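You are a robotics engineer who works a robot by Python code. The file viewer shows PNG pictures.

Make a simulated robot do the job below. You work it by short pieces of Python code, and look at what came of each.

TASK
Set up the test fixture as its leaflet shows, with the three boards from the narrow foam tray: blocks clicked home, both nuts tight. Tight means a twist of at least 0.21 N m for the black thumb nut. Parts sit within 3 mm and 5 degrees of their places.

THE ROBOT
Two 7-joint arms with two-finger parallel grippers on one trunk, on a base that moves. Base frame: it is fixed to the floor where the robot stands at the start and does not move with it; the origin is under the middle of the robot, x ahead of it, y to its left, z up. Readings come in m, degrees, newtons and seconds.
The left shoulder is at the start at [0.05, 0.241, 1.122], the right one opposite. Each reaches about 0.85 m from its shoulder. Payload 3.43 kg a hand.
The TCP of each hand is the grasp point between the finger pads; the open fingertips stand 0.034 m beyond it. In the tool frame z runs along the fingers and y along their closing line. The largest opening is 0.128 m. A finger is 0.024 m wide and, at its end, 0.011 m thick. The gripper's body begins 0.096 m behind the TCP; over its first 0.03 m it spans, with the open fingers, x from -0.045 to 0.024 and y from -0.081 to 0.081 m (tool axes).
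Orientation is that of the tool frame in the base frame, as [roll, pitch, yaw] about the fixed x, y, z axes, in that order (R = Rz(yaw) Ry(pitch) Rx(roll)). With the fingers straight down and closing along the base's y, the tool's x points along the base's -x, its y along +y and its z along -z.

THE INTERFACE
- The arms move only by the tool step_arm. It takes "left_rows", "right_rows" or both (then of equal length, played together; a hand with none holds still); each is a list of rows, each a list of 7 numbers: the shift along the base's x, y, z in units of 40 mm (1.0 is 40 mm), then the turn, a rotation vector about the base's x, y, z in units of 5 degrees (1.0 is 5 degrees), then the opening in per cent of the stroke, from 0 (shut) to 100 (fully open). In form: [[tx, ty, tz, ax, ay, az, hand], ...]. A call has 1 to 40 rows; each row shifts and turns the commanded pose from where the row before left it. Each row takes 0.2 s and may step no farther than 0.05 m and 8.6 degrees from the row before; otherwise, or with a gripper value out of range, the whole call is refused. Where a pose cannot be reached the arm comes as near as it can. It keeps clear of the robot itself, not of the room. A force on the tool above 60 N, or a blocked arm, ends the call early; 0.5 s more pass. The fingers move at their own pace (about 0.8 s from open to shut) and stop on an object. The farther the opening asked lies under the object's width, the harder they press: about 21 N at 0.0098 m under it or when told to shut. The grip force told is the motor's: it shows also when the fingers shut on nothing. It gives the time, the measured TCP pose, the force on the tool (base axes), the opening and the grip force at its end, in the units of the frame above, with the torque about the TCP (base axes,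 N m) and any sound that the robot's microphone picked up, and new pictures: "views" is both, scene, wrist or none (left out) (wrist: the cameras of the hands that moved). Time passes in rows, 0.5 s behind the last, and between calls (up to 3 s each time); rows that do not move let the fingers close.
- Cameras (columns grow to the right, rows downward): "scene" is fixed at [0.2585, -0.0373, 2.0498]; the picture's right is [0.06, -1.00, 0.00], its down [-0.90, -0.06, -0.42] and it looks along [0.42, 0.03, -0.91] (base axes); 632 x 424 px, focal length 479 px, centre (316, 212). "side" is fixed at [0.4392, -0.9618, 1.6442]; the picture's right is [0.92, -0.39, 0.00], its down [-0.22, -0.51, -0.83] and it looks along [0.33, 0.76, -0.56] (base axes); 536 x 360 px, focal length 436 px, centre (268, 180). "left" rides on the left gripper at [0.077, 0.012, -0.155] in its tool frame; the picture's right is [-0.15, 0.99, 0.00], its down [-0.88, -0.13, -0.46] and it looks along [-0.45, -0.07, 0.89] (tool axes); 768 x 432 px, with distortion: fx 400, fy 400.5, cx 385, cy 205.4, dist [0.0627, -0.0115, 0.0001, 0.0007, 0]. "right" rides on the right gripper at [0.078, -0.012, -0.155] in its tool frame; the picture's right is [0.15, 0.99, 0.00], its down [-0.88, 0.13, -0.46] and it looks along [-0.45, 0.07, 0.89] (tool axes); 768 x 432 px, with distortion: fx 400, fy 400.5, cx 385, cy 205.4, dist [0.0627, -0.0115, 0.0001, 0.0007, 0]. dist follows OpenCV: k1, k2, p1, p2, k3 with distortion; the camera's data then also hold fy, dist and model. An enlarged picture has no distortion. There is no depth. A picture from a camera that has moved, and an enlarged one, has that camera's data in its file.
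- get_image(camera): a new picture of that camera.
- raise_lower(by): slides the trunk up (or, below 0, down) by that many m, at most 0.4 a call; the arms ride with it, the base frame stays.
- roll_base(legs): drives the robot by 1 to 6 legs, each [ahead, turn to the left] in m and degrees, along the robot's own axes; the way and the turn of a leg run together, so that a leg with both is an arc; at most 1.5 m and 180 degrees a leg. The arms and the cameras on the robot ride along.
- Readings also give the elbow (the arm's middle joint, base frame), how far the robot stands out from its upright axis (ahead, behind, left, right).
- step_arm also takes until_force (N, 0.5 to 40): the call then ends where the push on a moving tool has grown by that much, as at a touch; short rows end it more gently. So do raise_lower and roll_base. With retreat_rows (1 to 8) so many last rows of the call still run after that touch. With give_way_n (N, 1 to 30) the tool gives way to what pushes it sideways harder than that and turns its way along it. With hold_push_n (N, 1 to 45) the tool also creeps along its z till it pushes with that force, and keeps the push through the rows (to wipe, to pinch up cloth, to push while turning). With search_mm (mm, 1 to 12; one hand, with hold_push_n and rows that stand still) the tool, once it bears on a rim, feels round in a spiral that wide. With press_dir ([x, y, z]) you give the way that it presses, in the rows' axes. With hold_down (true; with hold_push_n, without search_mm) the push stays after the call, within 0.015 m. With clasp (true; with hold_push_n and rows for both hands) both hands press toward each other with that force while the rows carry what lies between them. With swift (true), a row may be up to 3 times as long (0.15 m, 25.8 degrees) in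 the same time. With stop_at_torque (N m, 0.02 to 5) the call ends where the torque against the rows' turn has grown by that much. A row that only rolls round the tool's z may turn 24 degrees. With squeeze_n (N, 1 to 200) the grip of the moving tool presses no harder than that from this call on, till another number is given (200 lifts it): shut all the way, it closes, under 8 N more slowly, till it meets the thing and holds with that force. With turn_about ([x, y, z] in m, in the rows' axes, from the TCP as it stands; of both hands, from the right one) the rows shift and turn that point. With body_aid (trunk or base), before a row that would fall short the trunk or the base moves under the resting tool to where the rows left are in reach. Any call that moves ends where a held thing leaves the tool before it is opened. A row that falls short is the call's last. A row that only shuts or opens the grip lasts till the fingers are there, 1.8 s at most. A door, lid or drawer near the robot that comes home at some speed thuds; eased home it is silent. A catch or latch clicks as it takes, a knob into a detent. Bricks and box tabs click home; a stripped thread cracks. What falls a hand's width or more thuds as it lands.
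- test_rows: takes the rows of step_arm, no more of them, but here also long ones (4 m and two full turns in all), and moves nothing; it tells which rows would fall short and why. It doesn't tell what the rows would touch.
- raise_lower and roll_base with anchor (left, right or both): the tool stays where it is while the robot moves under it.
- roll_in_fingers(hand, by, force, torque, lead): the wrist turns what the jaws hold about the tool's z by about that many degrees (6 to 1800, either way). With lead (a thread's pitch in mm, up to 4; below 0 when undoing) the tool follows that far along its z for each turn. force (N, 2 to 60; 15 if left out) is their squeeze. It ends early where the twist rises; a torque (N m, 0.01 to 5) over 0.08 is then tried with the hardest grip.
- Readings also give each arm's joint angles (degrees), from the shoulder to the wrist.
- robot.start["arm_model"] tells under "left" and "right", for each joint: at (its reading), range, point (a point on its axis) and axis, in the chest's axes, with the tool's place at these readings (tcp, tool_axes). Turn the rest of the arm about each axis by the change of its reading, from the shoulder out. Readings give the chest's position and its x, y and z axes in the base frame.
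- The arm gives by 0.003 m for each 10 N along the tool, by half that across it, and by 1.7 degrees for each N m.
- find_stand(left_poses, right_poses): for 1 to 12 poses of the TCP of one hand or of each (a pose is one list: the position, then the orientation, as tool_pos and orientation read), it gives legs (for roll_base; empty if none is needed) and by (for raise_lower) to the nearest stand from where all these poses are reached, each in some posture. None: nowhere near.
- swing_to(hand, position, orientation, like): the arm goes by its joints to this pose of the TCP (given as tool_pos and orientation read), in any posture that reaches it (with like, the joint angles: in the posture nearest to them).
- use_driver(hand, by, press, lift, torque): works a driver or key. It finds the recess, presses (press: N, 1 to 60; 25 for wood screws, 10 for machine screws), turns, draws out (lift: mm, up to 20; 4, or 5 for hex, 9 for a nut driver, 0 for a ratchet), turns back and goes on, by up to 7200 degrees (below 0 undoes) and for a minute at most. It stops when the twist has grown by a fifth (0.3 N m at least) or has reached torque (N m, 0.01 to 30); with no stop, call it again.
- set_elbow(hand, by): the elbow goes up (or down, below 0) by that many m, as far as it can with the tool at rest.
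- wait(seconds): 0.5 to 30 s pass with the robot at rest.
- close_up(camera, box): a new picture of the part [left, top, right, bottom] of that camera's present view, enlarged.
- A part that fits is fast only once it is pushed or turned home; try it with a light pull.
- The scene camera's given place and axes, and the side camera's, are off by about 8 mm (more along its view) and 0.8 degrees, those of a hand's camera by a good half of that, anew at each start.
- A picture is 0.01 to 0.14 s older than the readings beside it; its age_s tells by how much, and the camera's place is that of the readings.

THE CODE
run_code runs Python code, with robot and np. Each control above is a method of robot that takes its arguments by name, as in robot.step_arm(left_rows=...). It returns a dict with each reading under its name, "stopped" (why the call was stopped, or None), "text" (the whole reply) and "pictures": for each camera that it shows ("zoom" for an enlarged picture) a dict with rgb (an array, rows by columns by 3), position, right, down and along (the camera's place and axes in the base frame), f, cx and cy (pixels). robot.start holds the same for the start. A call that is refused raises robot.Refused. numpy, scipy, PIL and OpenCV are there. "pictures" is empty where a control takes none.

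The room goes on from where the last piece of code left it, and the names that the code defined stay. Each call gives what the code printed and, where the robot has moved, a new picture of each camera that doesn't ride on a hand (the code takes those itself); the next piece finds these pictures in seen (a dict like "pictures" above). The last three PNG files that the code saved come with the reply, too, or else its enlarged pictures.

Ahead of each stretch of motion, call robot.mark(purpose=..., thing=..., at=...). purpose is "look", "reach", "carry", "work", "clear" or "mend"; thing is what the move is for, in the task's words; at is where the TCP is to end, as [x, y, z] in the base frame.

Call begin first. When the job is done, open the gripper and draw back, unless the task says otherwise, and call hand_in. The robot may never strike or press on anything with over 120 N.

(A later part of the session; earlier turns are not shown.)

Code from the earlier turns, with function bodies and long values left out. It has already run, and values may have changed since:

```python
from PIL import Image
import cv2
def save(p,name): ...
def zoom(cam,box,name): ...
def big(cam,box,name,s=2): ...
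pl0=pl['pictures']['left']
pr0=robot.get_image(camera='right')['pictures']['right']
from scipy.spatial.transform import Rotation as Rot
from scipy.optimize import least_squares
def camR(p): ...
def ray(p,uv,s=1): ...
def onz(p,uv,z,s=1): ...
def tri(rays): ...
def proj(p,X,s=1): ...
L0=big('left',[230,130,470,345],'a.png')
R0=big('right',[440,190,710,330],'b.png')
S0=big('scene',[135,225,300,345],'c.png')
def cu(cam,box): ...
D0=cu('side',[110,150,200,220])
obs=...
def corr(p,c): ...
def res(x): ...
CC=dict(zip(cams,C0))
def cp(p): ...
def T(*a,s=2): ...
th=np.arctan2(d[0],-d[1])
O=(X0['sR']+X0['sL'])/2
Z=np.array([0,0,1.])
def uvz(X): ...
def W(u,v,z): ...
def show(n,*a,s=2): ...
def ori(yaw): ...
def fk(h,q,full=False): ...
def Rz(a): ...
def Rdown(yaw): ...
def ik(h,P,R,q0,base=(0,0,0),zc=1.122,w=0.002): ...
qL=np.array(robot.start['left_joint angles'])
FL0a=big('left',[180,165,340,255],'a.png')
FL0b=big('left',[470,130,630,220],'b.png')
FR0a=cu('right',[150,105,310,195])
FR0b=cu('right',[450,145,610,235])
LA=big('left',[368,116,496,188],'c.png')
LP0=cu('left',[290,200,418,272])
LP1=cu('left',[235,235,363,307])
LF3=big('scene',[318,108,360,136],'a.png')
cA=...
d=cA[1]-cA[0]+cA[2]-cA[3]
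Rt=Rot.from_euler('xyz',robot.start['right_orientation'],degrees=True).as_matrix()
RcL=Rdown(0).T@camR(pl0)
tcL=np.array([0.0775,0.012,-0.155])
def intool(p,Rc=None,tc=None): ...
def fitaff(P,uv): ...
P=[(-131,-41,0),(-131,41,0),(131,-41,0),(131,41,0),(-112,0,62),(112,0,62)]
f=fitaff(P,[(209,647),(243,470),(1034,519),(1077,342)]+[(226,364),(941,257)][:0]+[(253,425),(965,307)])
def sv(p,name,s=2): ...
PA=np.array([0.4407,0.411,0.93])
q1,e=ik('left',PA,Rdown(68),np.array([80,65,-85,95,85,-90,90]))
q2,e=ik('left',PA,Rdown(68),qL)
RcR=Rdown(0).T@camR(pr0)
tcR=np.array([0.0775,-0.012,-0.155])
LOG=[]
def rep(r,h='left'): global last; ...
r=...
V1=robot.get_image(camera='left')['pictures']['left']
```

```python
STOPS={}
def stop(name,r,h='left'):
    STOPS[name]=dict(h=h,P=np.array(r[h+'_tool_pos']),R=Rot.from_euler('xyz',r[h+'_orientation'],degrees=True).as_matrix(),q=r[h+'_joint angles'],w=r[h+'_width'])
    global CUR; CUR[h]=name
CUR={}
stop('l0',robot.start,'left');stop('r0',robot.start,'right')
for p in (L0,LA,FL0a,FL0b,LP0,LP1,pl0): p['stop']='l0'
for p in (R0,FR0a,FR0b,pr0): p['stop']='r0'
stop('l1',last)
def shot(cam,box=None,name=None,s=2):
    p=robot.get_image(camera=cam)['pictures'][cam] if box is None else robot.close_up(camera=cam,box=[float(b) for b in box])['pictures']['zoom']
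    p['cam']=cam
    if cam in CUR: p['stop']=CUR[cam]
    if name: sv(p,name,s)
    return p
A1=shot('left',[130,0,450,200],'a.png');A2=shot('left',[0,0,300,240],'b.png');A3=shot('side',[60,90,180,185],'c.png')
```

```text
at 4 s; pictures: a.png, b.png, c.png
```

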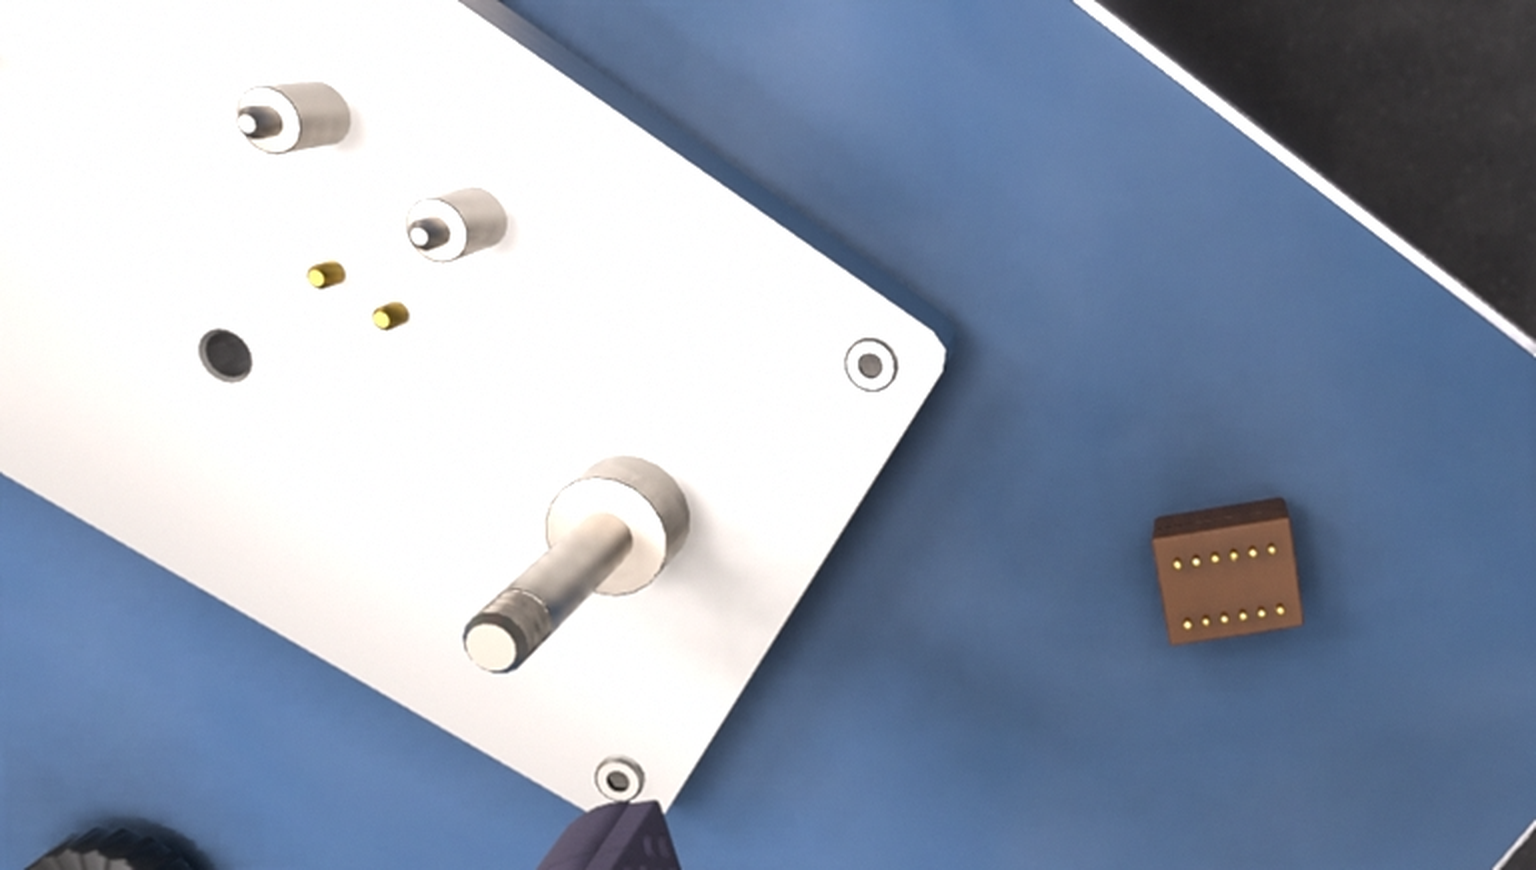

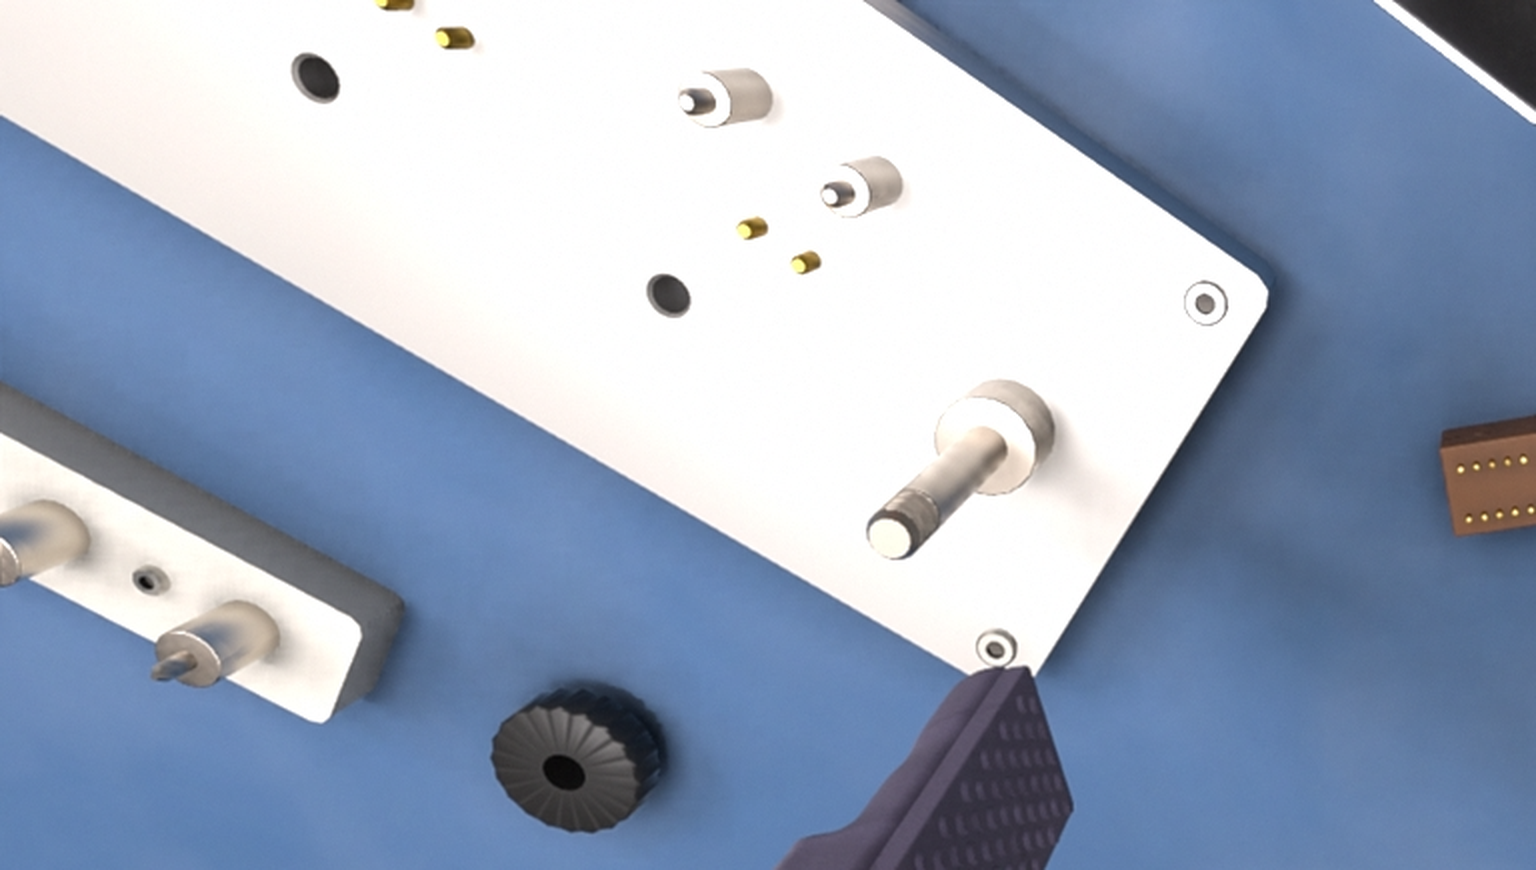

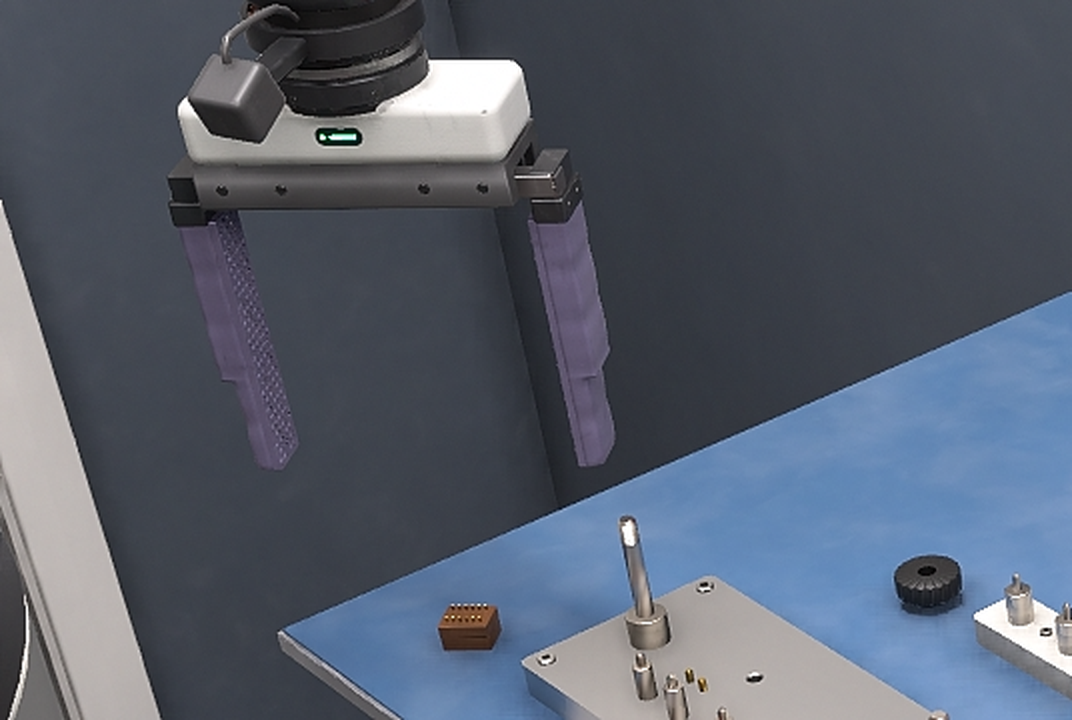

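```python
def mountR(sg):
    a=np.radians(8.45);t=np.radians(27.0)
    r=np.array([-sg*np.sin(a),np.cos(a),0]);e=np.array([np.cos(a),sg*np.sin(a),0])
    return np.array([r,-np.cos(t)*e-np.sin(t)*Z,-np.sin(t)*e+np.cos(t)*Z]).T
MN={'left':(mountR(1),np.array([.0773,.012,-.155])),'right':(mountR(-1),np.array([.0773,-.012,-.155]))}
def RV(v): return cv2.Rodrigues(np.asarray(v,float))[0]
SH0=dict(pitch=.062,su=.112,sh=.062,cu=.131,cv=.041,ch=.001,hu=.0105,hv=.0135,pu=.012,pv=-.026,ph=.021,gu=-.003,gd=.005,gv=-.007,gh=.0055)
def platept(n,S):
    if n in('FL','BL','FR','BR'): return np.array([S['cu']*(1 if n[1]=='R' else -1),S['cv']*(1 if n[0]=='B' else -1),S['ch']])
    if n in('sL','sR'): return np.array([S['su']*(1 if n[1]=='R' else -1),0,S['sh']])
    if len(n)<=3 and n[0] in 'hpg' and n[1] in '123':
        u=(int(n[1])-2)*S['pitch']
        if n[0]=='h': return np.array([u+S['hu'],S['hv'],0])
        sg=-1 if n[2]=='a' else 1
        if n[0]=='p': return np.array([u+sg*S['pu'],S['pv'],S['ph']])
        return np.array([u+S['gu']+sg*S['gd'],S['gv'],S['gh']])
    return None
OB=[]
def add(p,sig=1.2,s=2,**kw):
    for k,uv in kw.items(): OB.append((p,k,np.array(uv,float),sig,s))
for k,v in obs.items():
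    for p,uv in v: add(p,**{k:uv})
add(S0,p1a=(450,578),p1b=(514,554),p3a=(781,455),p3b=(844,431),g3a=(782,414),g3b=(808,405),g1a=(457,533),g1b=(483,523),A0=(114,772),A1=(147,718),A2=(185,738),A3=(154,792),pin1=(519,140),pin2=(613,107),pin3=(703,75))
add(D0,p1a=(317,270),p1b=(360,299),p3a=(545,424),p3b=(592,455),g3a=(612,444),g3b=(631,457),g1a=(383,293),g1b=(402,304),pin1=(827,162),pin2=(895,202),pin3=(967,242))
add(L0,p1a=(805,362),p1b=(743,399),p3a=(501,538),p3b=(446,570),g3a=(537,554),g3b=(515,567),g1a=(830,387),g1b=(806,401),pin1=(888,757),pin2=(807,796),pin3=(728,836))
add(R0,p3a=(459,503),p3b=(363,523),g3a=(434,528),g3b=(395,535),A0=(1486,151),A1=(1415,218),A2=(1366,183),A3=(1436,116))
add(LA,sig=2,A0=(886,371),A1=(829,564),A2=(665,527),A3=(719,335),FL=(269,796))
add(FL0a,p2a=(1346,743),p2b=(1208,823),g2a=(1421,790),g2b=(1366,821))
add(A1,p1a=(419,236),p1b=(247,124),g1a=(382,319),g1b=(316,277),h1=(225,355),FL=(870,365),BL=(618,780),sL=(491,647),A0=(1289,518),A1=(1303,626),A2=(1172,644),A3=(1154,539))
add(A2,h2=(316,78),g2a=(443,38),n1=(564,772),k1=(146,581),pin1=(157,672),h1=(668,295))
add(FL0a,sig=4,f_pm=(831,184),f_mm=(950,562));add(FL0b,sig=4,f_pp=(491,163),f_mp=(493,570))
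add(FR0a,sig=4,f_pm=(917,157),f_mm=(920,602));add(FR0b,sig=4,f_pp=(588,143),f_mp=(461,548))
PAR={'scene':CC['scene'].copy(),'side':CC['side'].copy(),'left':np.zeros(6),'right':np.zeros(6),'plate':np.array([O[0],O[1],.8343,th]),'shape':np.array(list(SH0.values())),'fing':np.array([.0118,0.,.034,0.])}
def toolpose(sn,P=None):
    P=PAR if P is None else P;s=STOPS[sn];c=P.get('S'+sn,np.zeros(6));return s['P']+c[:3],RV(c[3:])@s['R']
def mount(h,P=None):
    P=PAR if P is None else P;return RV(P[h][3:])@MN[h][0],MN[h][1]+P[h][:3]
def campose(p,P=None):
    P=PAR if P is None else P
    if p['cam'] in('scene','side'):
        if '_R' not in p: p['_R']=camR(p)
        c=P[p['cam']];return RV(c[3:])@p['_R'],p['position']+c[:3]
    t,R=toolpose(p['stop'],P);Rm,tm=mount(p['cam'],P);return R@Rm,t+R@tm
def cp(p):
    q=dict(p);R,t=campose(p);q['position']=t;q['right'],q['down'],q['along']=R.T;return q
def tp(p):
    q=dict(p);R,t=mount(p['cam']);q['position']=t;q['right'],q['down'],q['along']=R.T;return q
def PW(x,P=None):
    P=PAR if P is None else P;a=P['plate'];s,c=np.sin(a[3]),np.cos(a[3])
    return a[:3]+np.array([x[0]*s+x[1]*c,-x[0]*c+x[1]*s,x[2]])
def PL(X):
    a=PAR['plate'];s,c=np.sin(a[3]),np.cos(a[3]);d=np.asarray(X)-a[:3];return np.array([d[0]*s-d[1]*c,d[0]*c+d[1]*s,d[2]])
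def point(n,P=None):
    P=PAR if P is None else P
    x=platept(n,dict(zip(SH0,P['shape'])))
    return PW(x,P) if x is not None else P['X'+n]
def obres(o,P):
    p,n,uv,sig,s=o
    if n.startswith('f_'):
        R,t=mount(p['cam'],P);F=P['fing'];X=np.array([F[3]+F[0]*(1 if n[2]=='p' else -1),(STOPS[p['stop']]['w']/2+F[1])*(1 if n[3]=='p' else -1),F[2]])
    else: R,t=campose(p,P);X=point(n,P)
    c=(X-t)@R
    return ((np.array([c[0]/c[2]*p['f']+p['cx'],c[1]/c[2]*p['f']+p['cy']])+.5)*s-.5-uv)/sig
def BA(verbose=True):
    terms=[]
    for o in OB:
        p,n=o[0],o[1];dep=[p['cam']]
        if n.startswith('f_'): dep.append('fing')
        else:
            if 'stop' in p:
                PAR.setdefault('S'+p['stop'],np.zeros(6));dep.append('S'+p['stop'])
                st=STOPS[p['stop']]
                if 'P2' not in st: st['R2']=camR(p)@MN[p['cam']][0].T;st['C2']=np.array(p['position']);st['P2']=1
            if platept(n,SH0) is not None: dep+=['plate','shape']
            else:
                if 'X'+n not in PAR: PAR['X'+n]=tri([ray(cp(q[0]),q[2],q[4]) for q in OB if q[1]==n])[0]
                dep.append('X'+n)
        terms.append((lambda P,o=o:obres(o,P),dep,o))
    for k,s in(('scene',1),('side',1),('left',.6),('right',.6)): terms.append((lambda P,k=k,s=s:np.r_[P[k][:3]/(.008*s),P[k][3:]/np.radians(.8*s)],[k],None))
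    terms.append((lambda P:(P['shape']-np.array(list(SH0.values())))/np.r_[.00005,.0001,np.ones(13)*.002],['shape'],None))
    terms.append((lambda P:(P['fing']-[.0118,0,.034,0])/[.001,.0005,.0005,.0005],['fing'],None))
    for k in list(PAR):
        if k[0]=='S':
            def f(P,k=k):
                st=STOPS[k[1:]];t,R=toolpose(k[1:],P)
                return np.r_[P[k][:3]/.0005,P[k][3:]/np.radians(.1),(t+R@MN[st['h']][1]-st['C2'])/.0007,cv2.Rodrigues(R@st['R2'].T)[0].ravel()/np.radians(.1)]
            terms.append((f,[k],None))
    idx={};n=0
    for k in PAR: idx[k]=n;n+=len(PAR[k])
    for it in range(6):
        H=np.eye(n)*1e-3;g=np.zeros(n);bad=[];tot=0
        for f,dep,o in terms:
            r=f(PAR);cols=[];ii=[]
            for k in dep:
                for j in range(len(PAR[k])):
                    PAR[k][j]+=1e-6;cols.append((f(PAR)-r)/1e-6);PAR[k][j]-=1e-6;ii.append(idx[k]+j)
            J=np.array(cols).T;e=np.linalg.norm(r);w=1 if o is None or e<2 else 2/e
            H[np.ix_(ii,ii)]+=w*J.T@J;g[ii]+=w*J.T@r;tot+=e*e
            if o is not None and e>2.8: bad.append((o[0]['cam'],o[0].get('stop'),o[1],(r*o[3]).round(1)))
        dx=-np.linalg.solve(H,g)
        for k in PAR: PAR[k]=PAR[k]+dx[idx[k]:idx[k]+len(PAR[k])]
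        if np.abs(dx).max()<2e-6: break
    sd_=np.sqrt(np.diag(np.linalg.inv(H)));global SD,SH;SD={k:sd_[idx[k]:idx[k]+len(PAR[k])] for k in PAR};SH=dict(zip(SH0,PAR['shape']))
    print('chi2',round(tot,1),'n',2*len(OB),'bad',bad)
    if verbose:
        for k in('left','right'): print(k,PAR[k][:3]*1e3,np.degrees(PAR[k][3:]),'sd',SD[k][:3]*1e3,np.degrees(SD[k][3:]))
        print('plate',PAR['plate'][:3],np.degrees(PAR['plate'][3]),SD['plate']);print({k:round(v*1e3,2) for k,v in SH.items()},PAR['fing'])
BA()
cA=np.array([point('A%d'%i) for i in range(4)]);print(cA,cA.mean(0),PL(cA.mean(0)));d=cA[1]-cA[2]+cA[0]-cA[3];print(np.degrees(np.arctan2(-d[0],d[1])),np.linalg.norm(d)/2)
print(PAR['Sl1'],PAR['Sl0'])
```

```text
chi2 38065.2 n 256 bad [('right', 'r0', 'A3', array([-3.5,  2.8])), ('left', 'l0', 'A0', array([-15.1,   1.4])), ('left', 'l0', 'A2', array([17. , -3.3])), ('left', 'l1', 'A0', array([ 10., 100.])), ('left', 'l1', 'A1', array([-133.9,   19.6])), ('left', 'l1', 'A2', array([-18.9, -95.2])), ('left', 'l1', 'A3', array([127.5, -18.5]))]
left [ 8.961  -2.4298 -0.6667] [ 0.1564 -0.1516  0.6001] sd [0.6095 0.4456 1.1598] [0.0945 0.0951 0.0888]
right [-5.2201  6.0424  1.0574] [ 0.3147  0.0578 -0.0079] sd [0.6431 0.4398 1.2038] [0.1048 0.1226 0.0747]
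plate [0.5562 0.2505 0.8344] 24.03611846160342 [0.0006 0.0005 0.0014 0.0016]
{'pitch': np.float64(61.99), 'su': np.float64(112.03), 'sh': np.float64(62.4), 'cu': np.float64(131.02), 'cv': np.float64(40.93), 'ch': np.float64(1.37), 'hu': np.float64(10.43), 'hv': np.float64(13.3), 'pu': np.float64(12.0), 'pv': np.float64(-26.02), 'ph': np.float64(21.47), 'gu': np.float64(-2.99), 'gd': np.float64(4.98), 'gv': np.float64(-7.01), 'gh': np.float64(5.48)} [0.0117 0.0003 0.034  0.0002]
[[0.4303 0.4222 0.8313]
 [0.4508 0.4154 0.8303]
 [0.4448 0.4005 0.8286]
 [0.4247 0.4069 0.8297]] [0.4377 0.4112 0.83  ] [-0.1951 -0.0428 -0.0044]
-21.00762412251622 0.016235402360711824
[ 0.0001 -0.0002  0.0003 -0.0001 -0.0008  0.0006] [-0.0003  0.0006 -0.0001 -0.0013  0.0004 -0.0003]
at 4 s; pictures: none, as the robot has not moved
```

```python
OB[:]=[o for o in OB if not(o[0] is A1 and o[1][0]=='A')]
add(A1,A3=(1289,518),A0=(1303,626),A1=(1172,644),A2=(1154,539))
BA()
cA=np.array([point('A%d'%i) for i in range(4)]);print(cA,cA.mean(0),PL(cA.mean(0)));d=cA[1]-cA[0]+cA[2]-cA[3];print(np.degrees(np.arctan2(d[0],-d[1])),np.linalg.norm(d)/2,np.linalg.norm(cA[1]-cA[2]+cA[0]-cA[3])/2)
print(PAR['Sl1'],PAR['Sl0'])
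def zat(p,uv,X,s=2):
    o,d=ray(cp(p),uv,s);t=((X-o)[:2]@d[:2])/(d[:2]@d[:2]);return (o+t*d)[2]
print('block bottom',zat(A1,(1283,497),cA[3]),zat(A1,(1156,517),cA[2]),zat(R0,(1401,95),cA[3]),zat(R0,(1335,161),cA[2]),zat(D0,(48,264),cA[3]))
print('pogo',tri([ray(cp(A1),(1177,565),2),ray(cp(LA),(711,517),2)]),tri([ray(cp(A1),(1280,610),2),ray(cp(LA),(844,403),2)]))
print('post shoulder',zat(A1,(270,120),point('p1b')),zat(R0,(357,512),point('p3b')),zat(D0,(594,474),point('p3b')),'collar',zat(A1,(607,536),point('sL')),zat(D0,(744,491),point('sR')))
print(np.linalg.norm(onz(cp(A1),(270,86),.85,2)-onz(cp(A1),(273,153),.85,2)))
```

```text
chi2 116.2 n 256 bad []
left [ 8.9716 -2.0889 -0.6377] [ 0.2349 -0.1589  0.6301] sd [0.6076 0.4332 1.1589] [0.0913 0.0944 0.0881]
right [-5.2594  5.7312  0.9039] [ 0.2372  0.0807 -0.0216] sd [0.6429 0.4252 1.2031] [0.1011 0.1224 0.0741]
plate [0.5558 0.2505 0.8351] 24.018930751569872 [0.0006 0.0005 0.0014 0.0016]
{'pitch': np.float64(61.98), 'su': np.float64(112.0), 'sh': np.float64(62.32), 'cu': np.float64(130.9), 'cv': np.float64(40.87), 'ch': np.float64(1.44), 'hu': np.float64(10.39), 'hv': np.float64(13.33), 'pu': np.float64(11.99), 'pv': np.float64(-25.93), 'ph': np.float64(21.42), 'gu': np.float64(-3.01), 'gd': np.float64(4.99), 'gv': np.float64(-6.96), 'gh': np.float64(5.47)} [0.0117 0.0003 0.034  0.0002]
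[[0.4304 0.4231 0.8316]
 [0.4504 0.415  0.8316]
 [0.4436 0.3987 0.8315]
 [0.4237 0.4066 0.8317]] [0.437  0.4109 0.8316] [-0.1949 -0.0432 -0.0035]
68.14782011873746 0.021461897958747127 0.017719014356370303
[ 0.0002 -0.0001  0.0001 -0.0002 -0.0009  0.0002] [-0.0003  0.0008 -0.0001 -0.001   0.0003  0.0001]
block bottom 0.8185501552388448 0.8181392654281702 0.8190598552904679 0.8193205089695957 0.8199944336694719
pogo (array([0.4422, 0.4034, 0.8346]), array([0., 0.])) (array([0.432 , 0.4182, 0.8344]), array([0.0001, 0.0001]))
post shoulder 0.8501189136315566 0.8517733523267177 0.8493626640324219 collar 0.8481463986589826 0.8477636724608767
0.008304215958354936
at 4 s; pictures: none, as the robot has not moved
```

```python
from scipy.interpolate import BSpline
CMD={'left':dict(P=np.array([0.4407,0.411,0.95]),yaw=68.2,g=100.),'right':dict(P=np.array([0.3012,-0.0448,1.1886]),yaw=0.,g=100.)}
def pct(w): return float(np.clip(w/0.128*100,0,100))
def path(h,pts,yaw=None,g=None,v=0.035,n=None,ywin=(0,1),gat=0.,wmax=7.5,start=None):
    c=CMD[h] if start is None else start
    C=np.array([c['P']]+[np.array(p,float) for p in pts]);k=min(2,len(C)-1)
    kn=np.r_[np.zeros(k),np.linspace(0,1,len(C)-k+1),np.ones(k)]
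    tt=np.linspace(0,1,600);X=BSpline(kn,C,k)(tt)
    sl=np.r_[0,np.cumsum(np.linalg.norm(np.diff(X,axis=0),axis=1))];fr=sl/sl[-1] if sl[-1]>1e-9 else tt
    yaw=c['yaw'] if yaw is None else yaw
    a=np.clip((fr-ywin[0])/(ywin[1]-ywin[0]),0,1)
    if ywin!=(0,1): a=0.5*a+0.5*a*a*(3-2*a)
    Y=c['yaw']+(yaw-c['yaw'])*a
    cost=np.r_[0,np.cumsum(np.maximum(np.diff(sl)/v,np.abs(np.diff(Y))/wmax)+1e-9)]
    if n is None: n=int(np.ceil(cost[-1]+2.2))
    wgt=np.minimum(1,np.minimum((np.arange(n)+1)/3.,(n-np.arange(n)-.3)/3.));s=np.r_[0,np.cumsum(wgt)]/wgt.sum()*cost[-1]
    Xs=np.array([np.interp(s,cost,X[:,i]) for i in range(3)]).T;Ys=np.interp(s,cost,Y);F=np.interp(s,cost,fr)
    g=c['g'] if g is None else g
    rows=[[*map(float,(Xs[i+1]-Xs[i])/.04),0.,0.,float(Ys[i+1]-Ys[i])/5,g if F[i+1]>=gat else c['g']] for i in range(n)]
    return rows,dict(P=C[-1].copy(),yaw=yaw,g=g)
def go(h,pts,yaw=None,g=None,test=False,opt={},**kw):
    rows,end=path(h,pts,yaw,g,**kw)
    if test:
        print(len(rows),robot.test_rows(**{h+'_rows':rows})['text']);return
    r=robot.step_arm(**{h+'_rows':rows},**opt);rep(r,h)
    CMD[h]=end
    if r['stopped']: print(r['text'].split('\n')[0]);CMD[h]['P']=np.array(r[h+'_tool_pos'])
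    print('   err mm',(np.array(r[h+'_tool_pos'])-CMD[h]['P'])*1e3)
    return r
def grip(h,g,n=1,**opt):
    r=robot.step_arm(**{h+'_rows':[[0,0,0,0,0,0,g]]*n},**opt);CMD[h]['g']=g;return rep(r,h)
def fwd(yaw): return np.array([np.cos(np.radians(yaw)),np.sin(np.radians(yaw)),0])
G=cA.mean(0)+0.001*fwd(68.2);G[2]=0.8565
go('left',[G],g=pct(.036),n=8,test=True)
robot.mark(purpose='reach',thing='block',at=list(map(float,G)))
go('left',[G],g=pct(.036),n=8);stop('l2',last)
B1=shot('left',[300,150,500,262],'a.png');B2=shot('left',[0,0,360,200],'b.png');B3=shot('side',[80,140,150,190],'c.png')
```

```text
8 every row is in reach
t 5.4 stop None | pos [0.4377 0.4108 0.8566] uvz [-0.1962 -0.0455  0.8566] ori [179.8, -0.1, -111.9] F [0.7, 0.2, 0.1] T [0.0, 0.04, 0.05] w 0.0355 g 0.1 
   q [80.5, 72.2, -83.8, 99.4, 86.8, -87.8, 95.1] chest [0.0008, 0.0011, 1.1219]
    left joints allow a turn about the tool's z of : [260.0, -70.0]
   err mm [ 0.3078 -0.989   0.1   ]
at 5 s; pictures: scene, side, a.png, b.png, c.png
```

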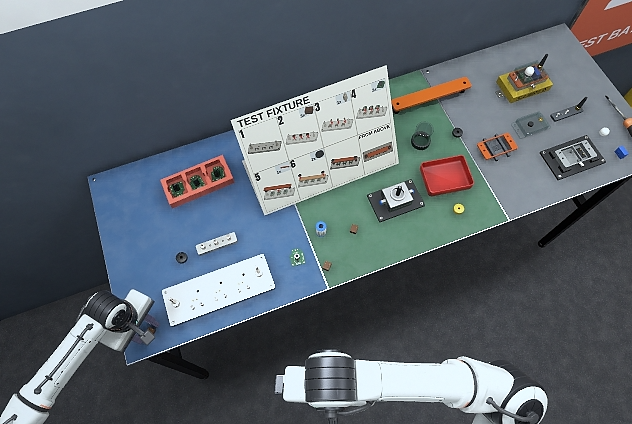

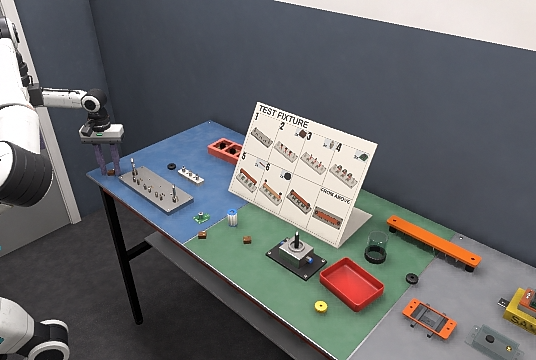

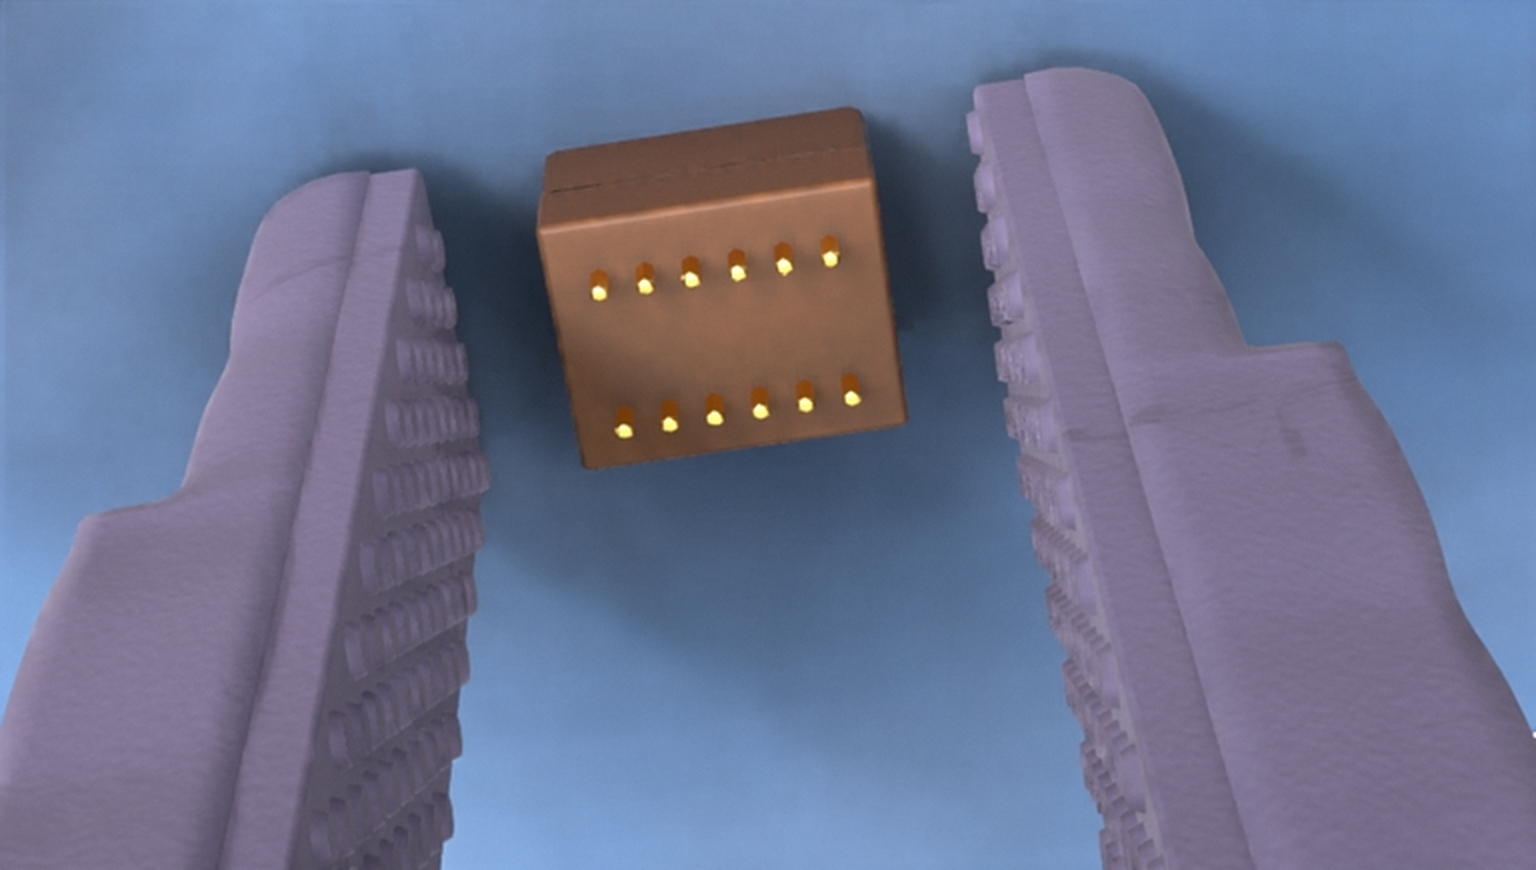

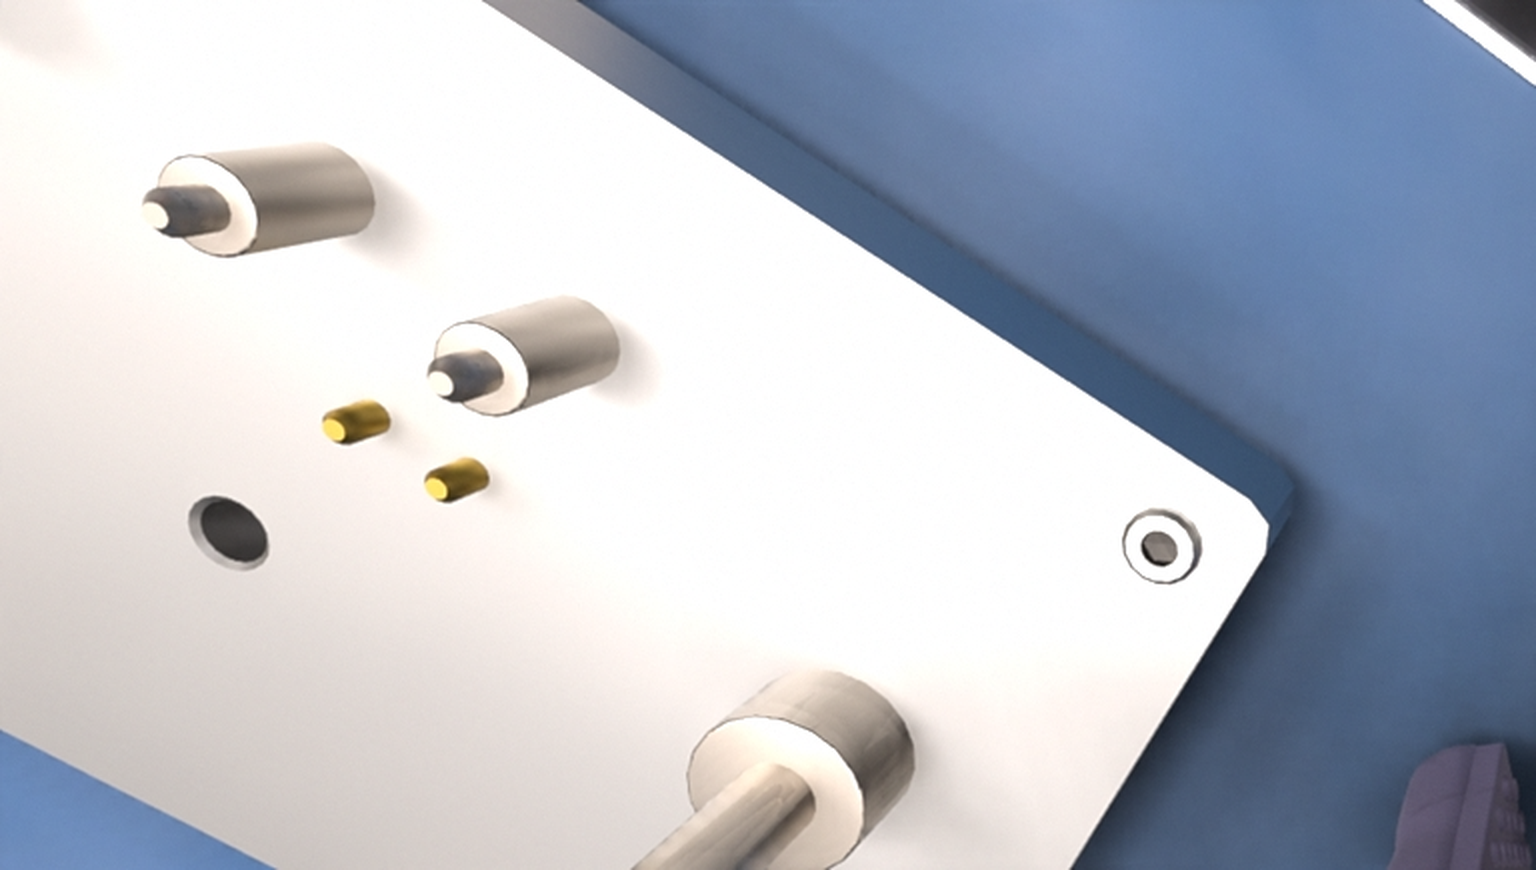

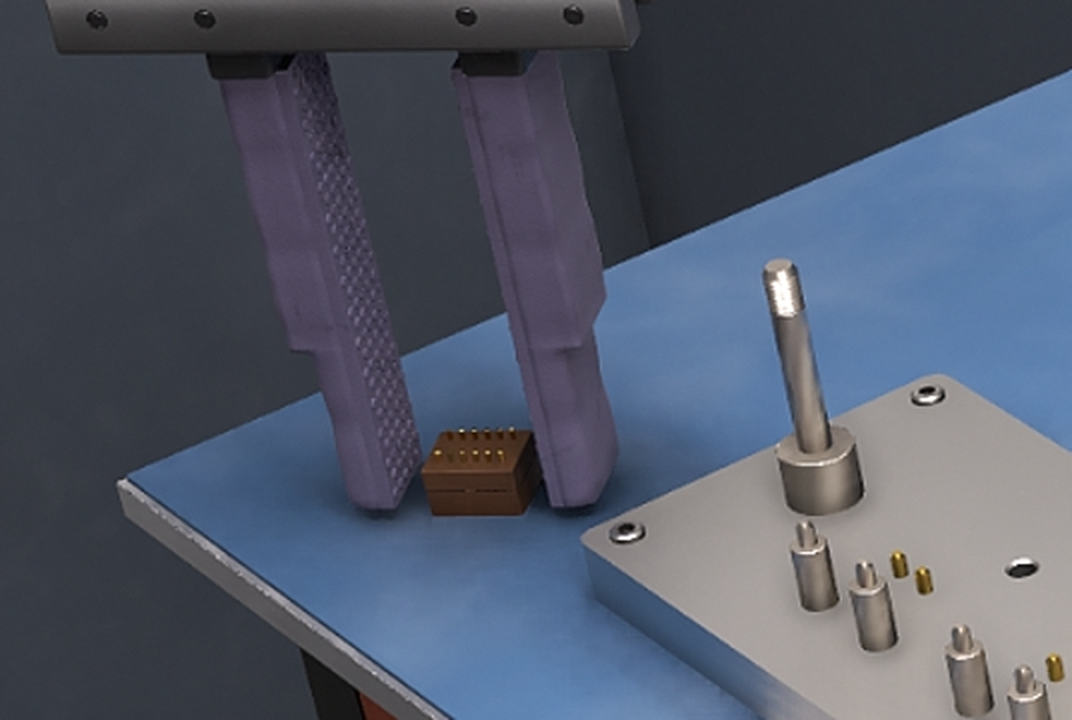

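```python
add(B2,p1b=(155,215),p1a=(441,386),g1b=(334,430),g1a=(436,489),h1=(229,533),FL=(1159,549))
add(B1,sig=2,Aq0=(599,292),Aq1=(831,259),Aq2=(852,397),Aq3=(624,430));add(A1,Aq0=(1177,565),Aq1=(1272,550),Aq2=(1280,610),Aq3=(1187,625));add(LA,Aq0=(711,517),Aq1=(751,382),Aq2=(844,403),Aq3=(804,536))
add(B1,sig=4,f_pm=(418,167),f_pp=(974,85))
BA()
def inT(X,sn=None,h='left'):
    t,R=toolpose(sn or CUR[h]);return (np.asarray(X)-t)@R
Q=np.array([point('Aq%d'%i) for i in range(4)]);print(inT(Q)*1e3,inT(Q).mean(0)*1e3,toolpose('l2')[0],G)
def blobs(p,X,rad=14,mode='bright',s=2):
    im=p['rgb'].astype(float);out=[]
    for uv in X:
        u,v=((np.array(uv)+.5)/s-.5).round().astype(int);r=rad//s
        if u-r<0 or v-r<0 or u+r>=im.shape[1] or v+r>=im.shape[0]: out.append((np.nan,np.nan));continue
        a=im[v-r:v+r+1,u-r:u+r+1];a=a[...,1] if mode=='bright' else 255-a.mean(2)
        a=cv2.GaussianBlur(a,(0,0),.6);lo=np.percentile(a,30);thr=lo+.55*(a.max()-lo)
        n,lab=cv2.connectedComponents((a>thr).astype(np.uint8));m=lab==lab.flat[a.argmax()]
        w=np.clip((a-thr)/(.3*(a.max()-lo)),0,1)*m;yy,xx=np.mgrid[-r:r+1,-r:r+1]
        out.append(((u+(w*xx).sum()/w.sum()+.5)*s-.5,(v+(w*yy).sum()/w.sum()+.5)*s-.5))
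    return np.array(out)
print(blobs(B1,[(599,292),(831,259),(852,397),(624,430)],20))
```

```text
chi2 141.9 n 296 bad []
left [ 9.2754 -1.9728 -1.7163] [ 0.245  -0.1526  0.6449] sd [0.5128 0.3841 0.8465] [0.0849 0.0853 0.0842]
right [-5.0978  6.0131 -0.2442] [0.3156 0.1138 0.0027] sd [0.5934 0.4185 0.8496] [0.0984 0.1173 0.0732]
plate [0.5558 0.2502 0.8352] 24.002721120550174 [0.0005 0.0004 0.001  0.0016]
{'pitch': np.float64(62.0), 'su': np.float64(112.02), 'sh': np.float64(62.48), 'cu': np.float64(130.97), 'cv': np.float64(40.91), 'ch': np.float64(1.47), 'hu': np.float64(10.42), 'hv': np.float64(13.31), 'pu': np.float64(12.03), 'pv': np.float64(-25.93), 'ph': np.float64(21.5), 'gu': np.float64(-2.99), 'gd': np.float64(4.99), 'gv': np.float64(-6.98), 'gh': np.float64(5.57)} [0.0118 0.0007 0.0341 0.0001]
[[ 5.8487 -7.2005 23.0223]
 [ 5.7802  7.8331 23.1962]
 [-4.1151  7.8447 23.0547]
 [-4.2553 -7.2004 23.2581]] [ 0.8146  0.3192 23.1328] [0.4377 0.4114 0.857 ] [0.4374 0.4118 0.8565]
[[598.6662 292.7446]
 [829.9626 258.4149]
 [851.2907 397.9936]
 [624.052  430.6524]]
at 5 s; pictures: none, as the robot has not moved
```

```python
TH=np.degrees(PAR['plate'][3])
def WP(u,v,z): return PW([u,v,z-PAR['plate'][2]])
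def studclear(h,pts,yaw=None,w=.022,**kw):
    rows,_=path(h,pts,yaw,n=120,**kw);P=CMD[h]['P'].copy();y=CMD[h]['yaw'];best=1
    for r in rows:
        P+=np.array(r[:3])*.04;y+=r[5]*5
        for s in('sL','sR'):
            S=point(s);d=(S-P)@Rdown(y)
            best=min(best,np.linalg.norm([max(abs(d[0])-.012,0),max(abs(d[1])-w/2-.018,0),max(d[2]-.04,0)])-.004)
    return best
grip('left',0)
pts=[WP(-.195,-.043,.93),WP(-.085,-.062,.93),WP(-.065,-.0062,.925),WP(-.065,-.0062,.885)]
print(studclear('left',pts,TH,ywin=(.15,.8)))
assert 0.017<last['left_width']<0.024 and studclear('left',pts,TH,ywin=(.15,.8))>.008
robot.mark(purpose='carry',thing='block',at=list(map(float,WP(-.065,-.0062,.874))))
go('left',pts,TH,ywin=(.15,.8),v=.028);stop('l3',last)
C1=shot('left',[300,120,500,232],'a.png');C2=shot('left',[100,60,560,320],'b.png');C3=shot('side',[110,155,180,205],'c.png')
```

```text
t 6.4 stop None | pos [0.4378 0.4116 0.8574] uvz [-0.1969 -0.0451  0.8574] ori [179.8, -0.1, -111.9] F [0.7, -0.5, 0.3] T [0.0, 0.02, 0.02] w 0.0217 g 21.0 
   q [80.5, 72.3, -83.7, 99.4, 86.8, -87.8, 95.1] chest [0.0008, 0.001, 1.1219]
    left_mean force : [0.11, -0.06, 0.18]
    right_mean force : [0.19, -0.01, -0.07]
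    left joints allow a turn about the tool's z of : [260.0, -70.0]
0.011027124892265682
t 9.2 stop None | pos [0.5247 0.3076 0.8851] uvz [-0.0665 -0.0081  0.8851] ori [-179.6, 0.2, -156.2] F [-0.7, -0.3, -0.3] T [0.03, 0.01, -0.01] w 0.0217 g 21.0 
   q [85.5, 49.5, -83.4, 84.8, 86.8, -92.5, 58.9] chest [0.0008, 0.001, 1.1218]
    left joints allow a turn about the tool's z of : [230.0, -110.0]
   err mm [1.0212 0.5413 0.1   ]
at 9 s; pictures: scene, side, a.png, b.png, c.png
```

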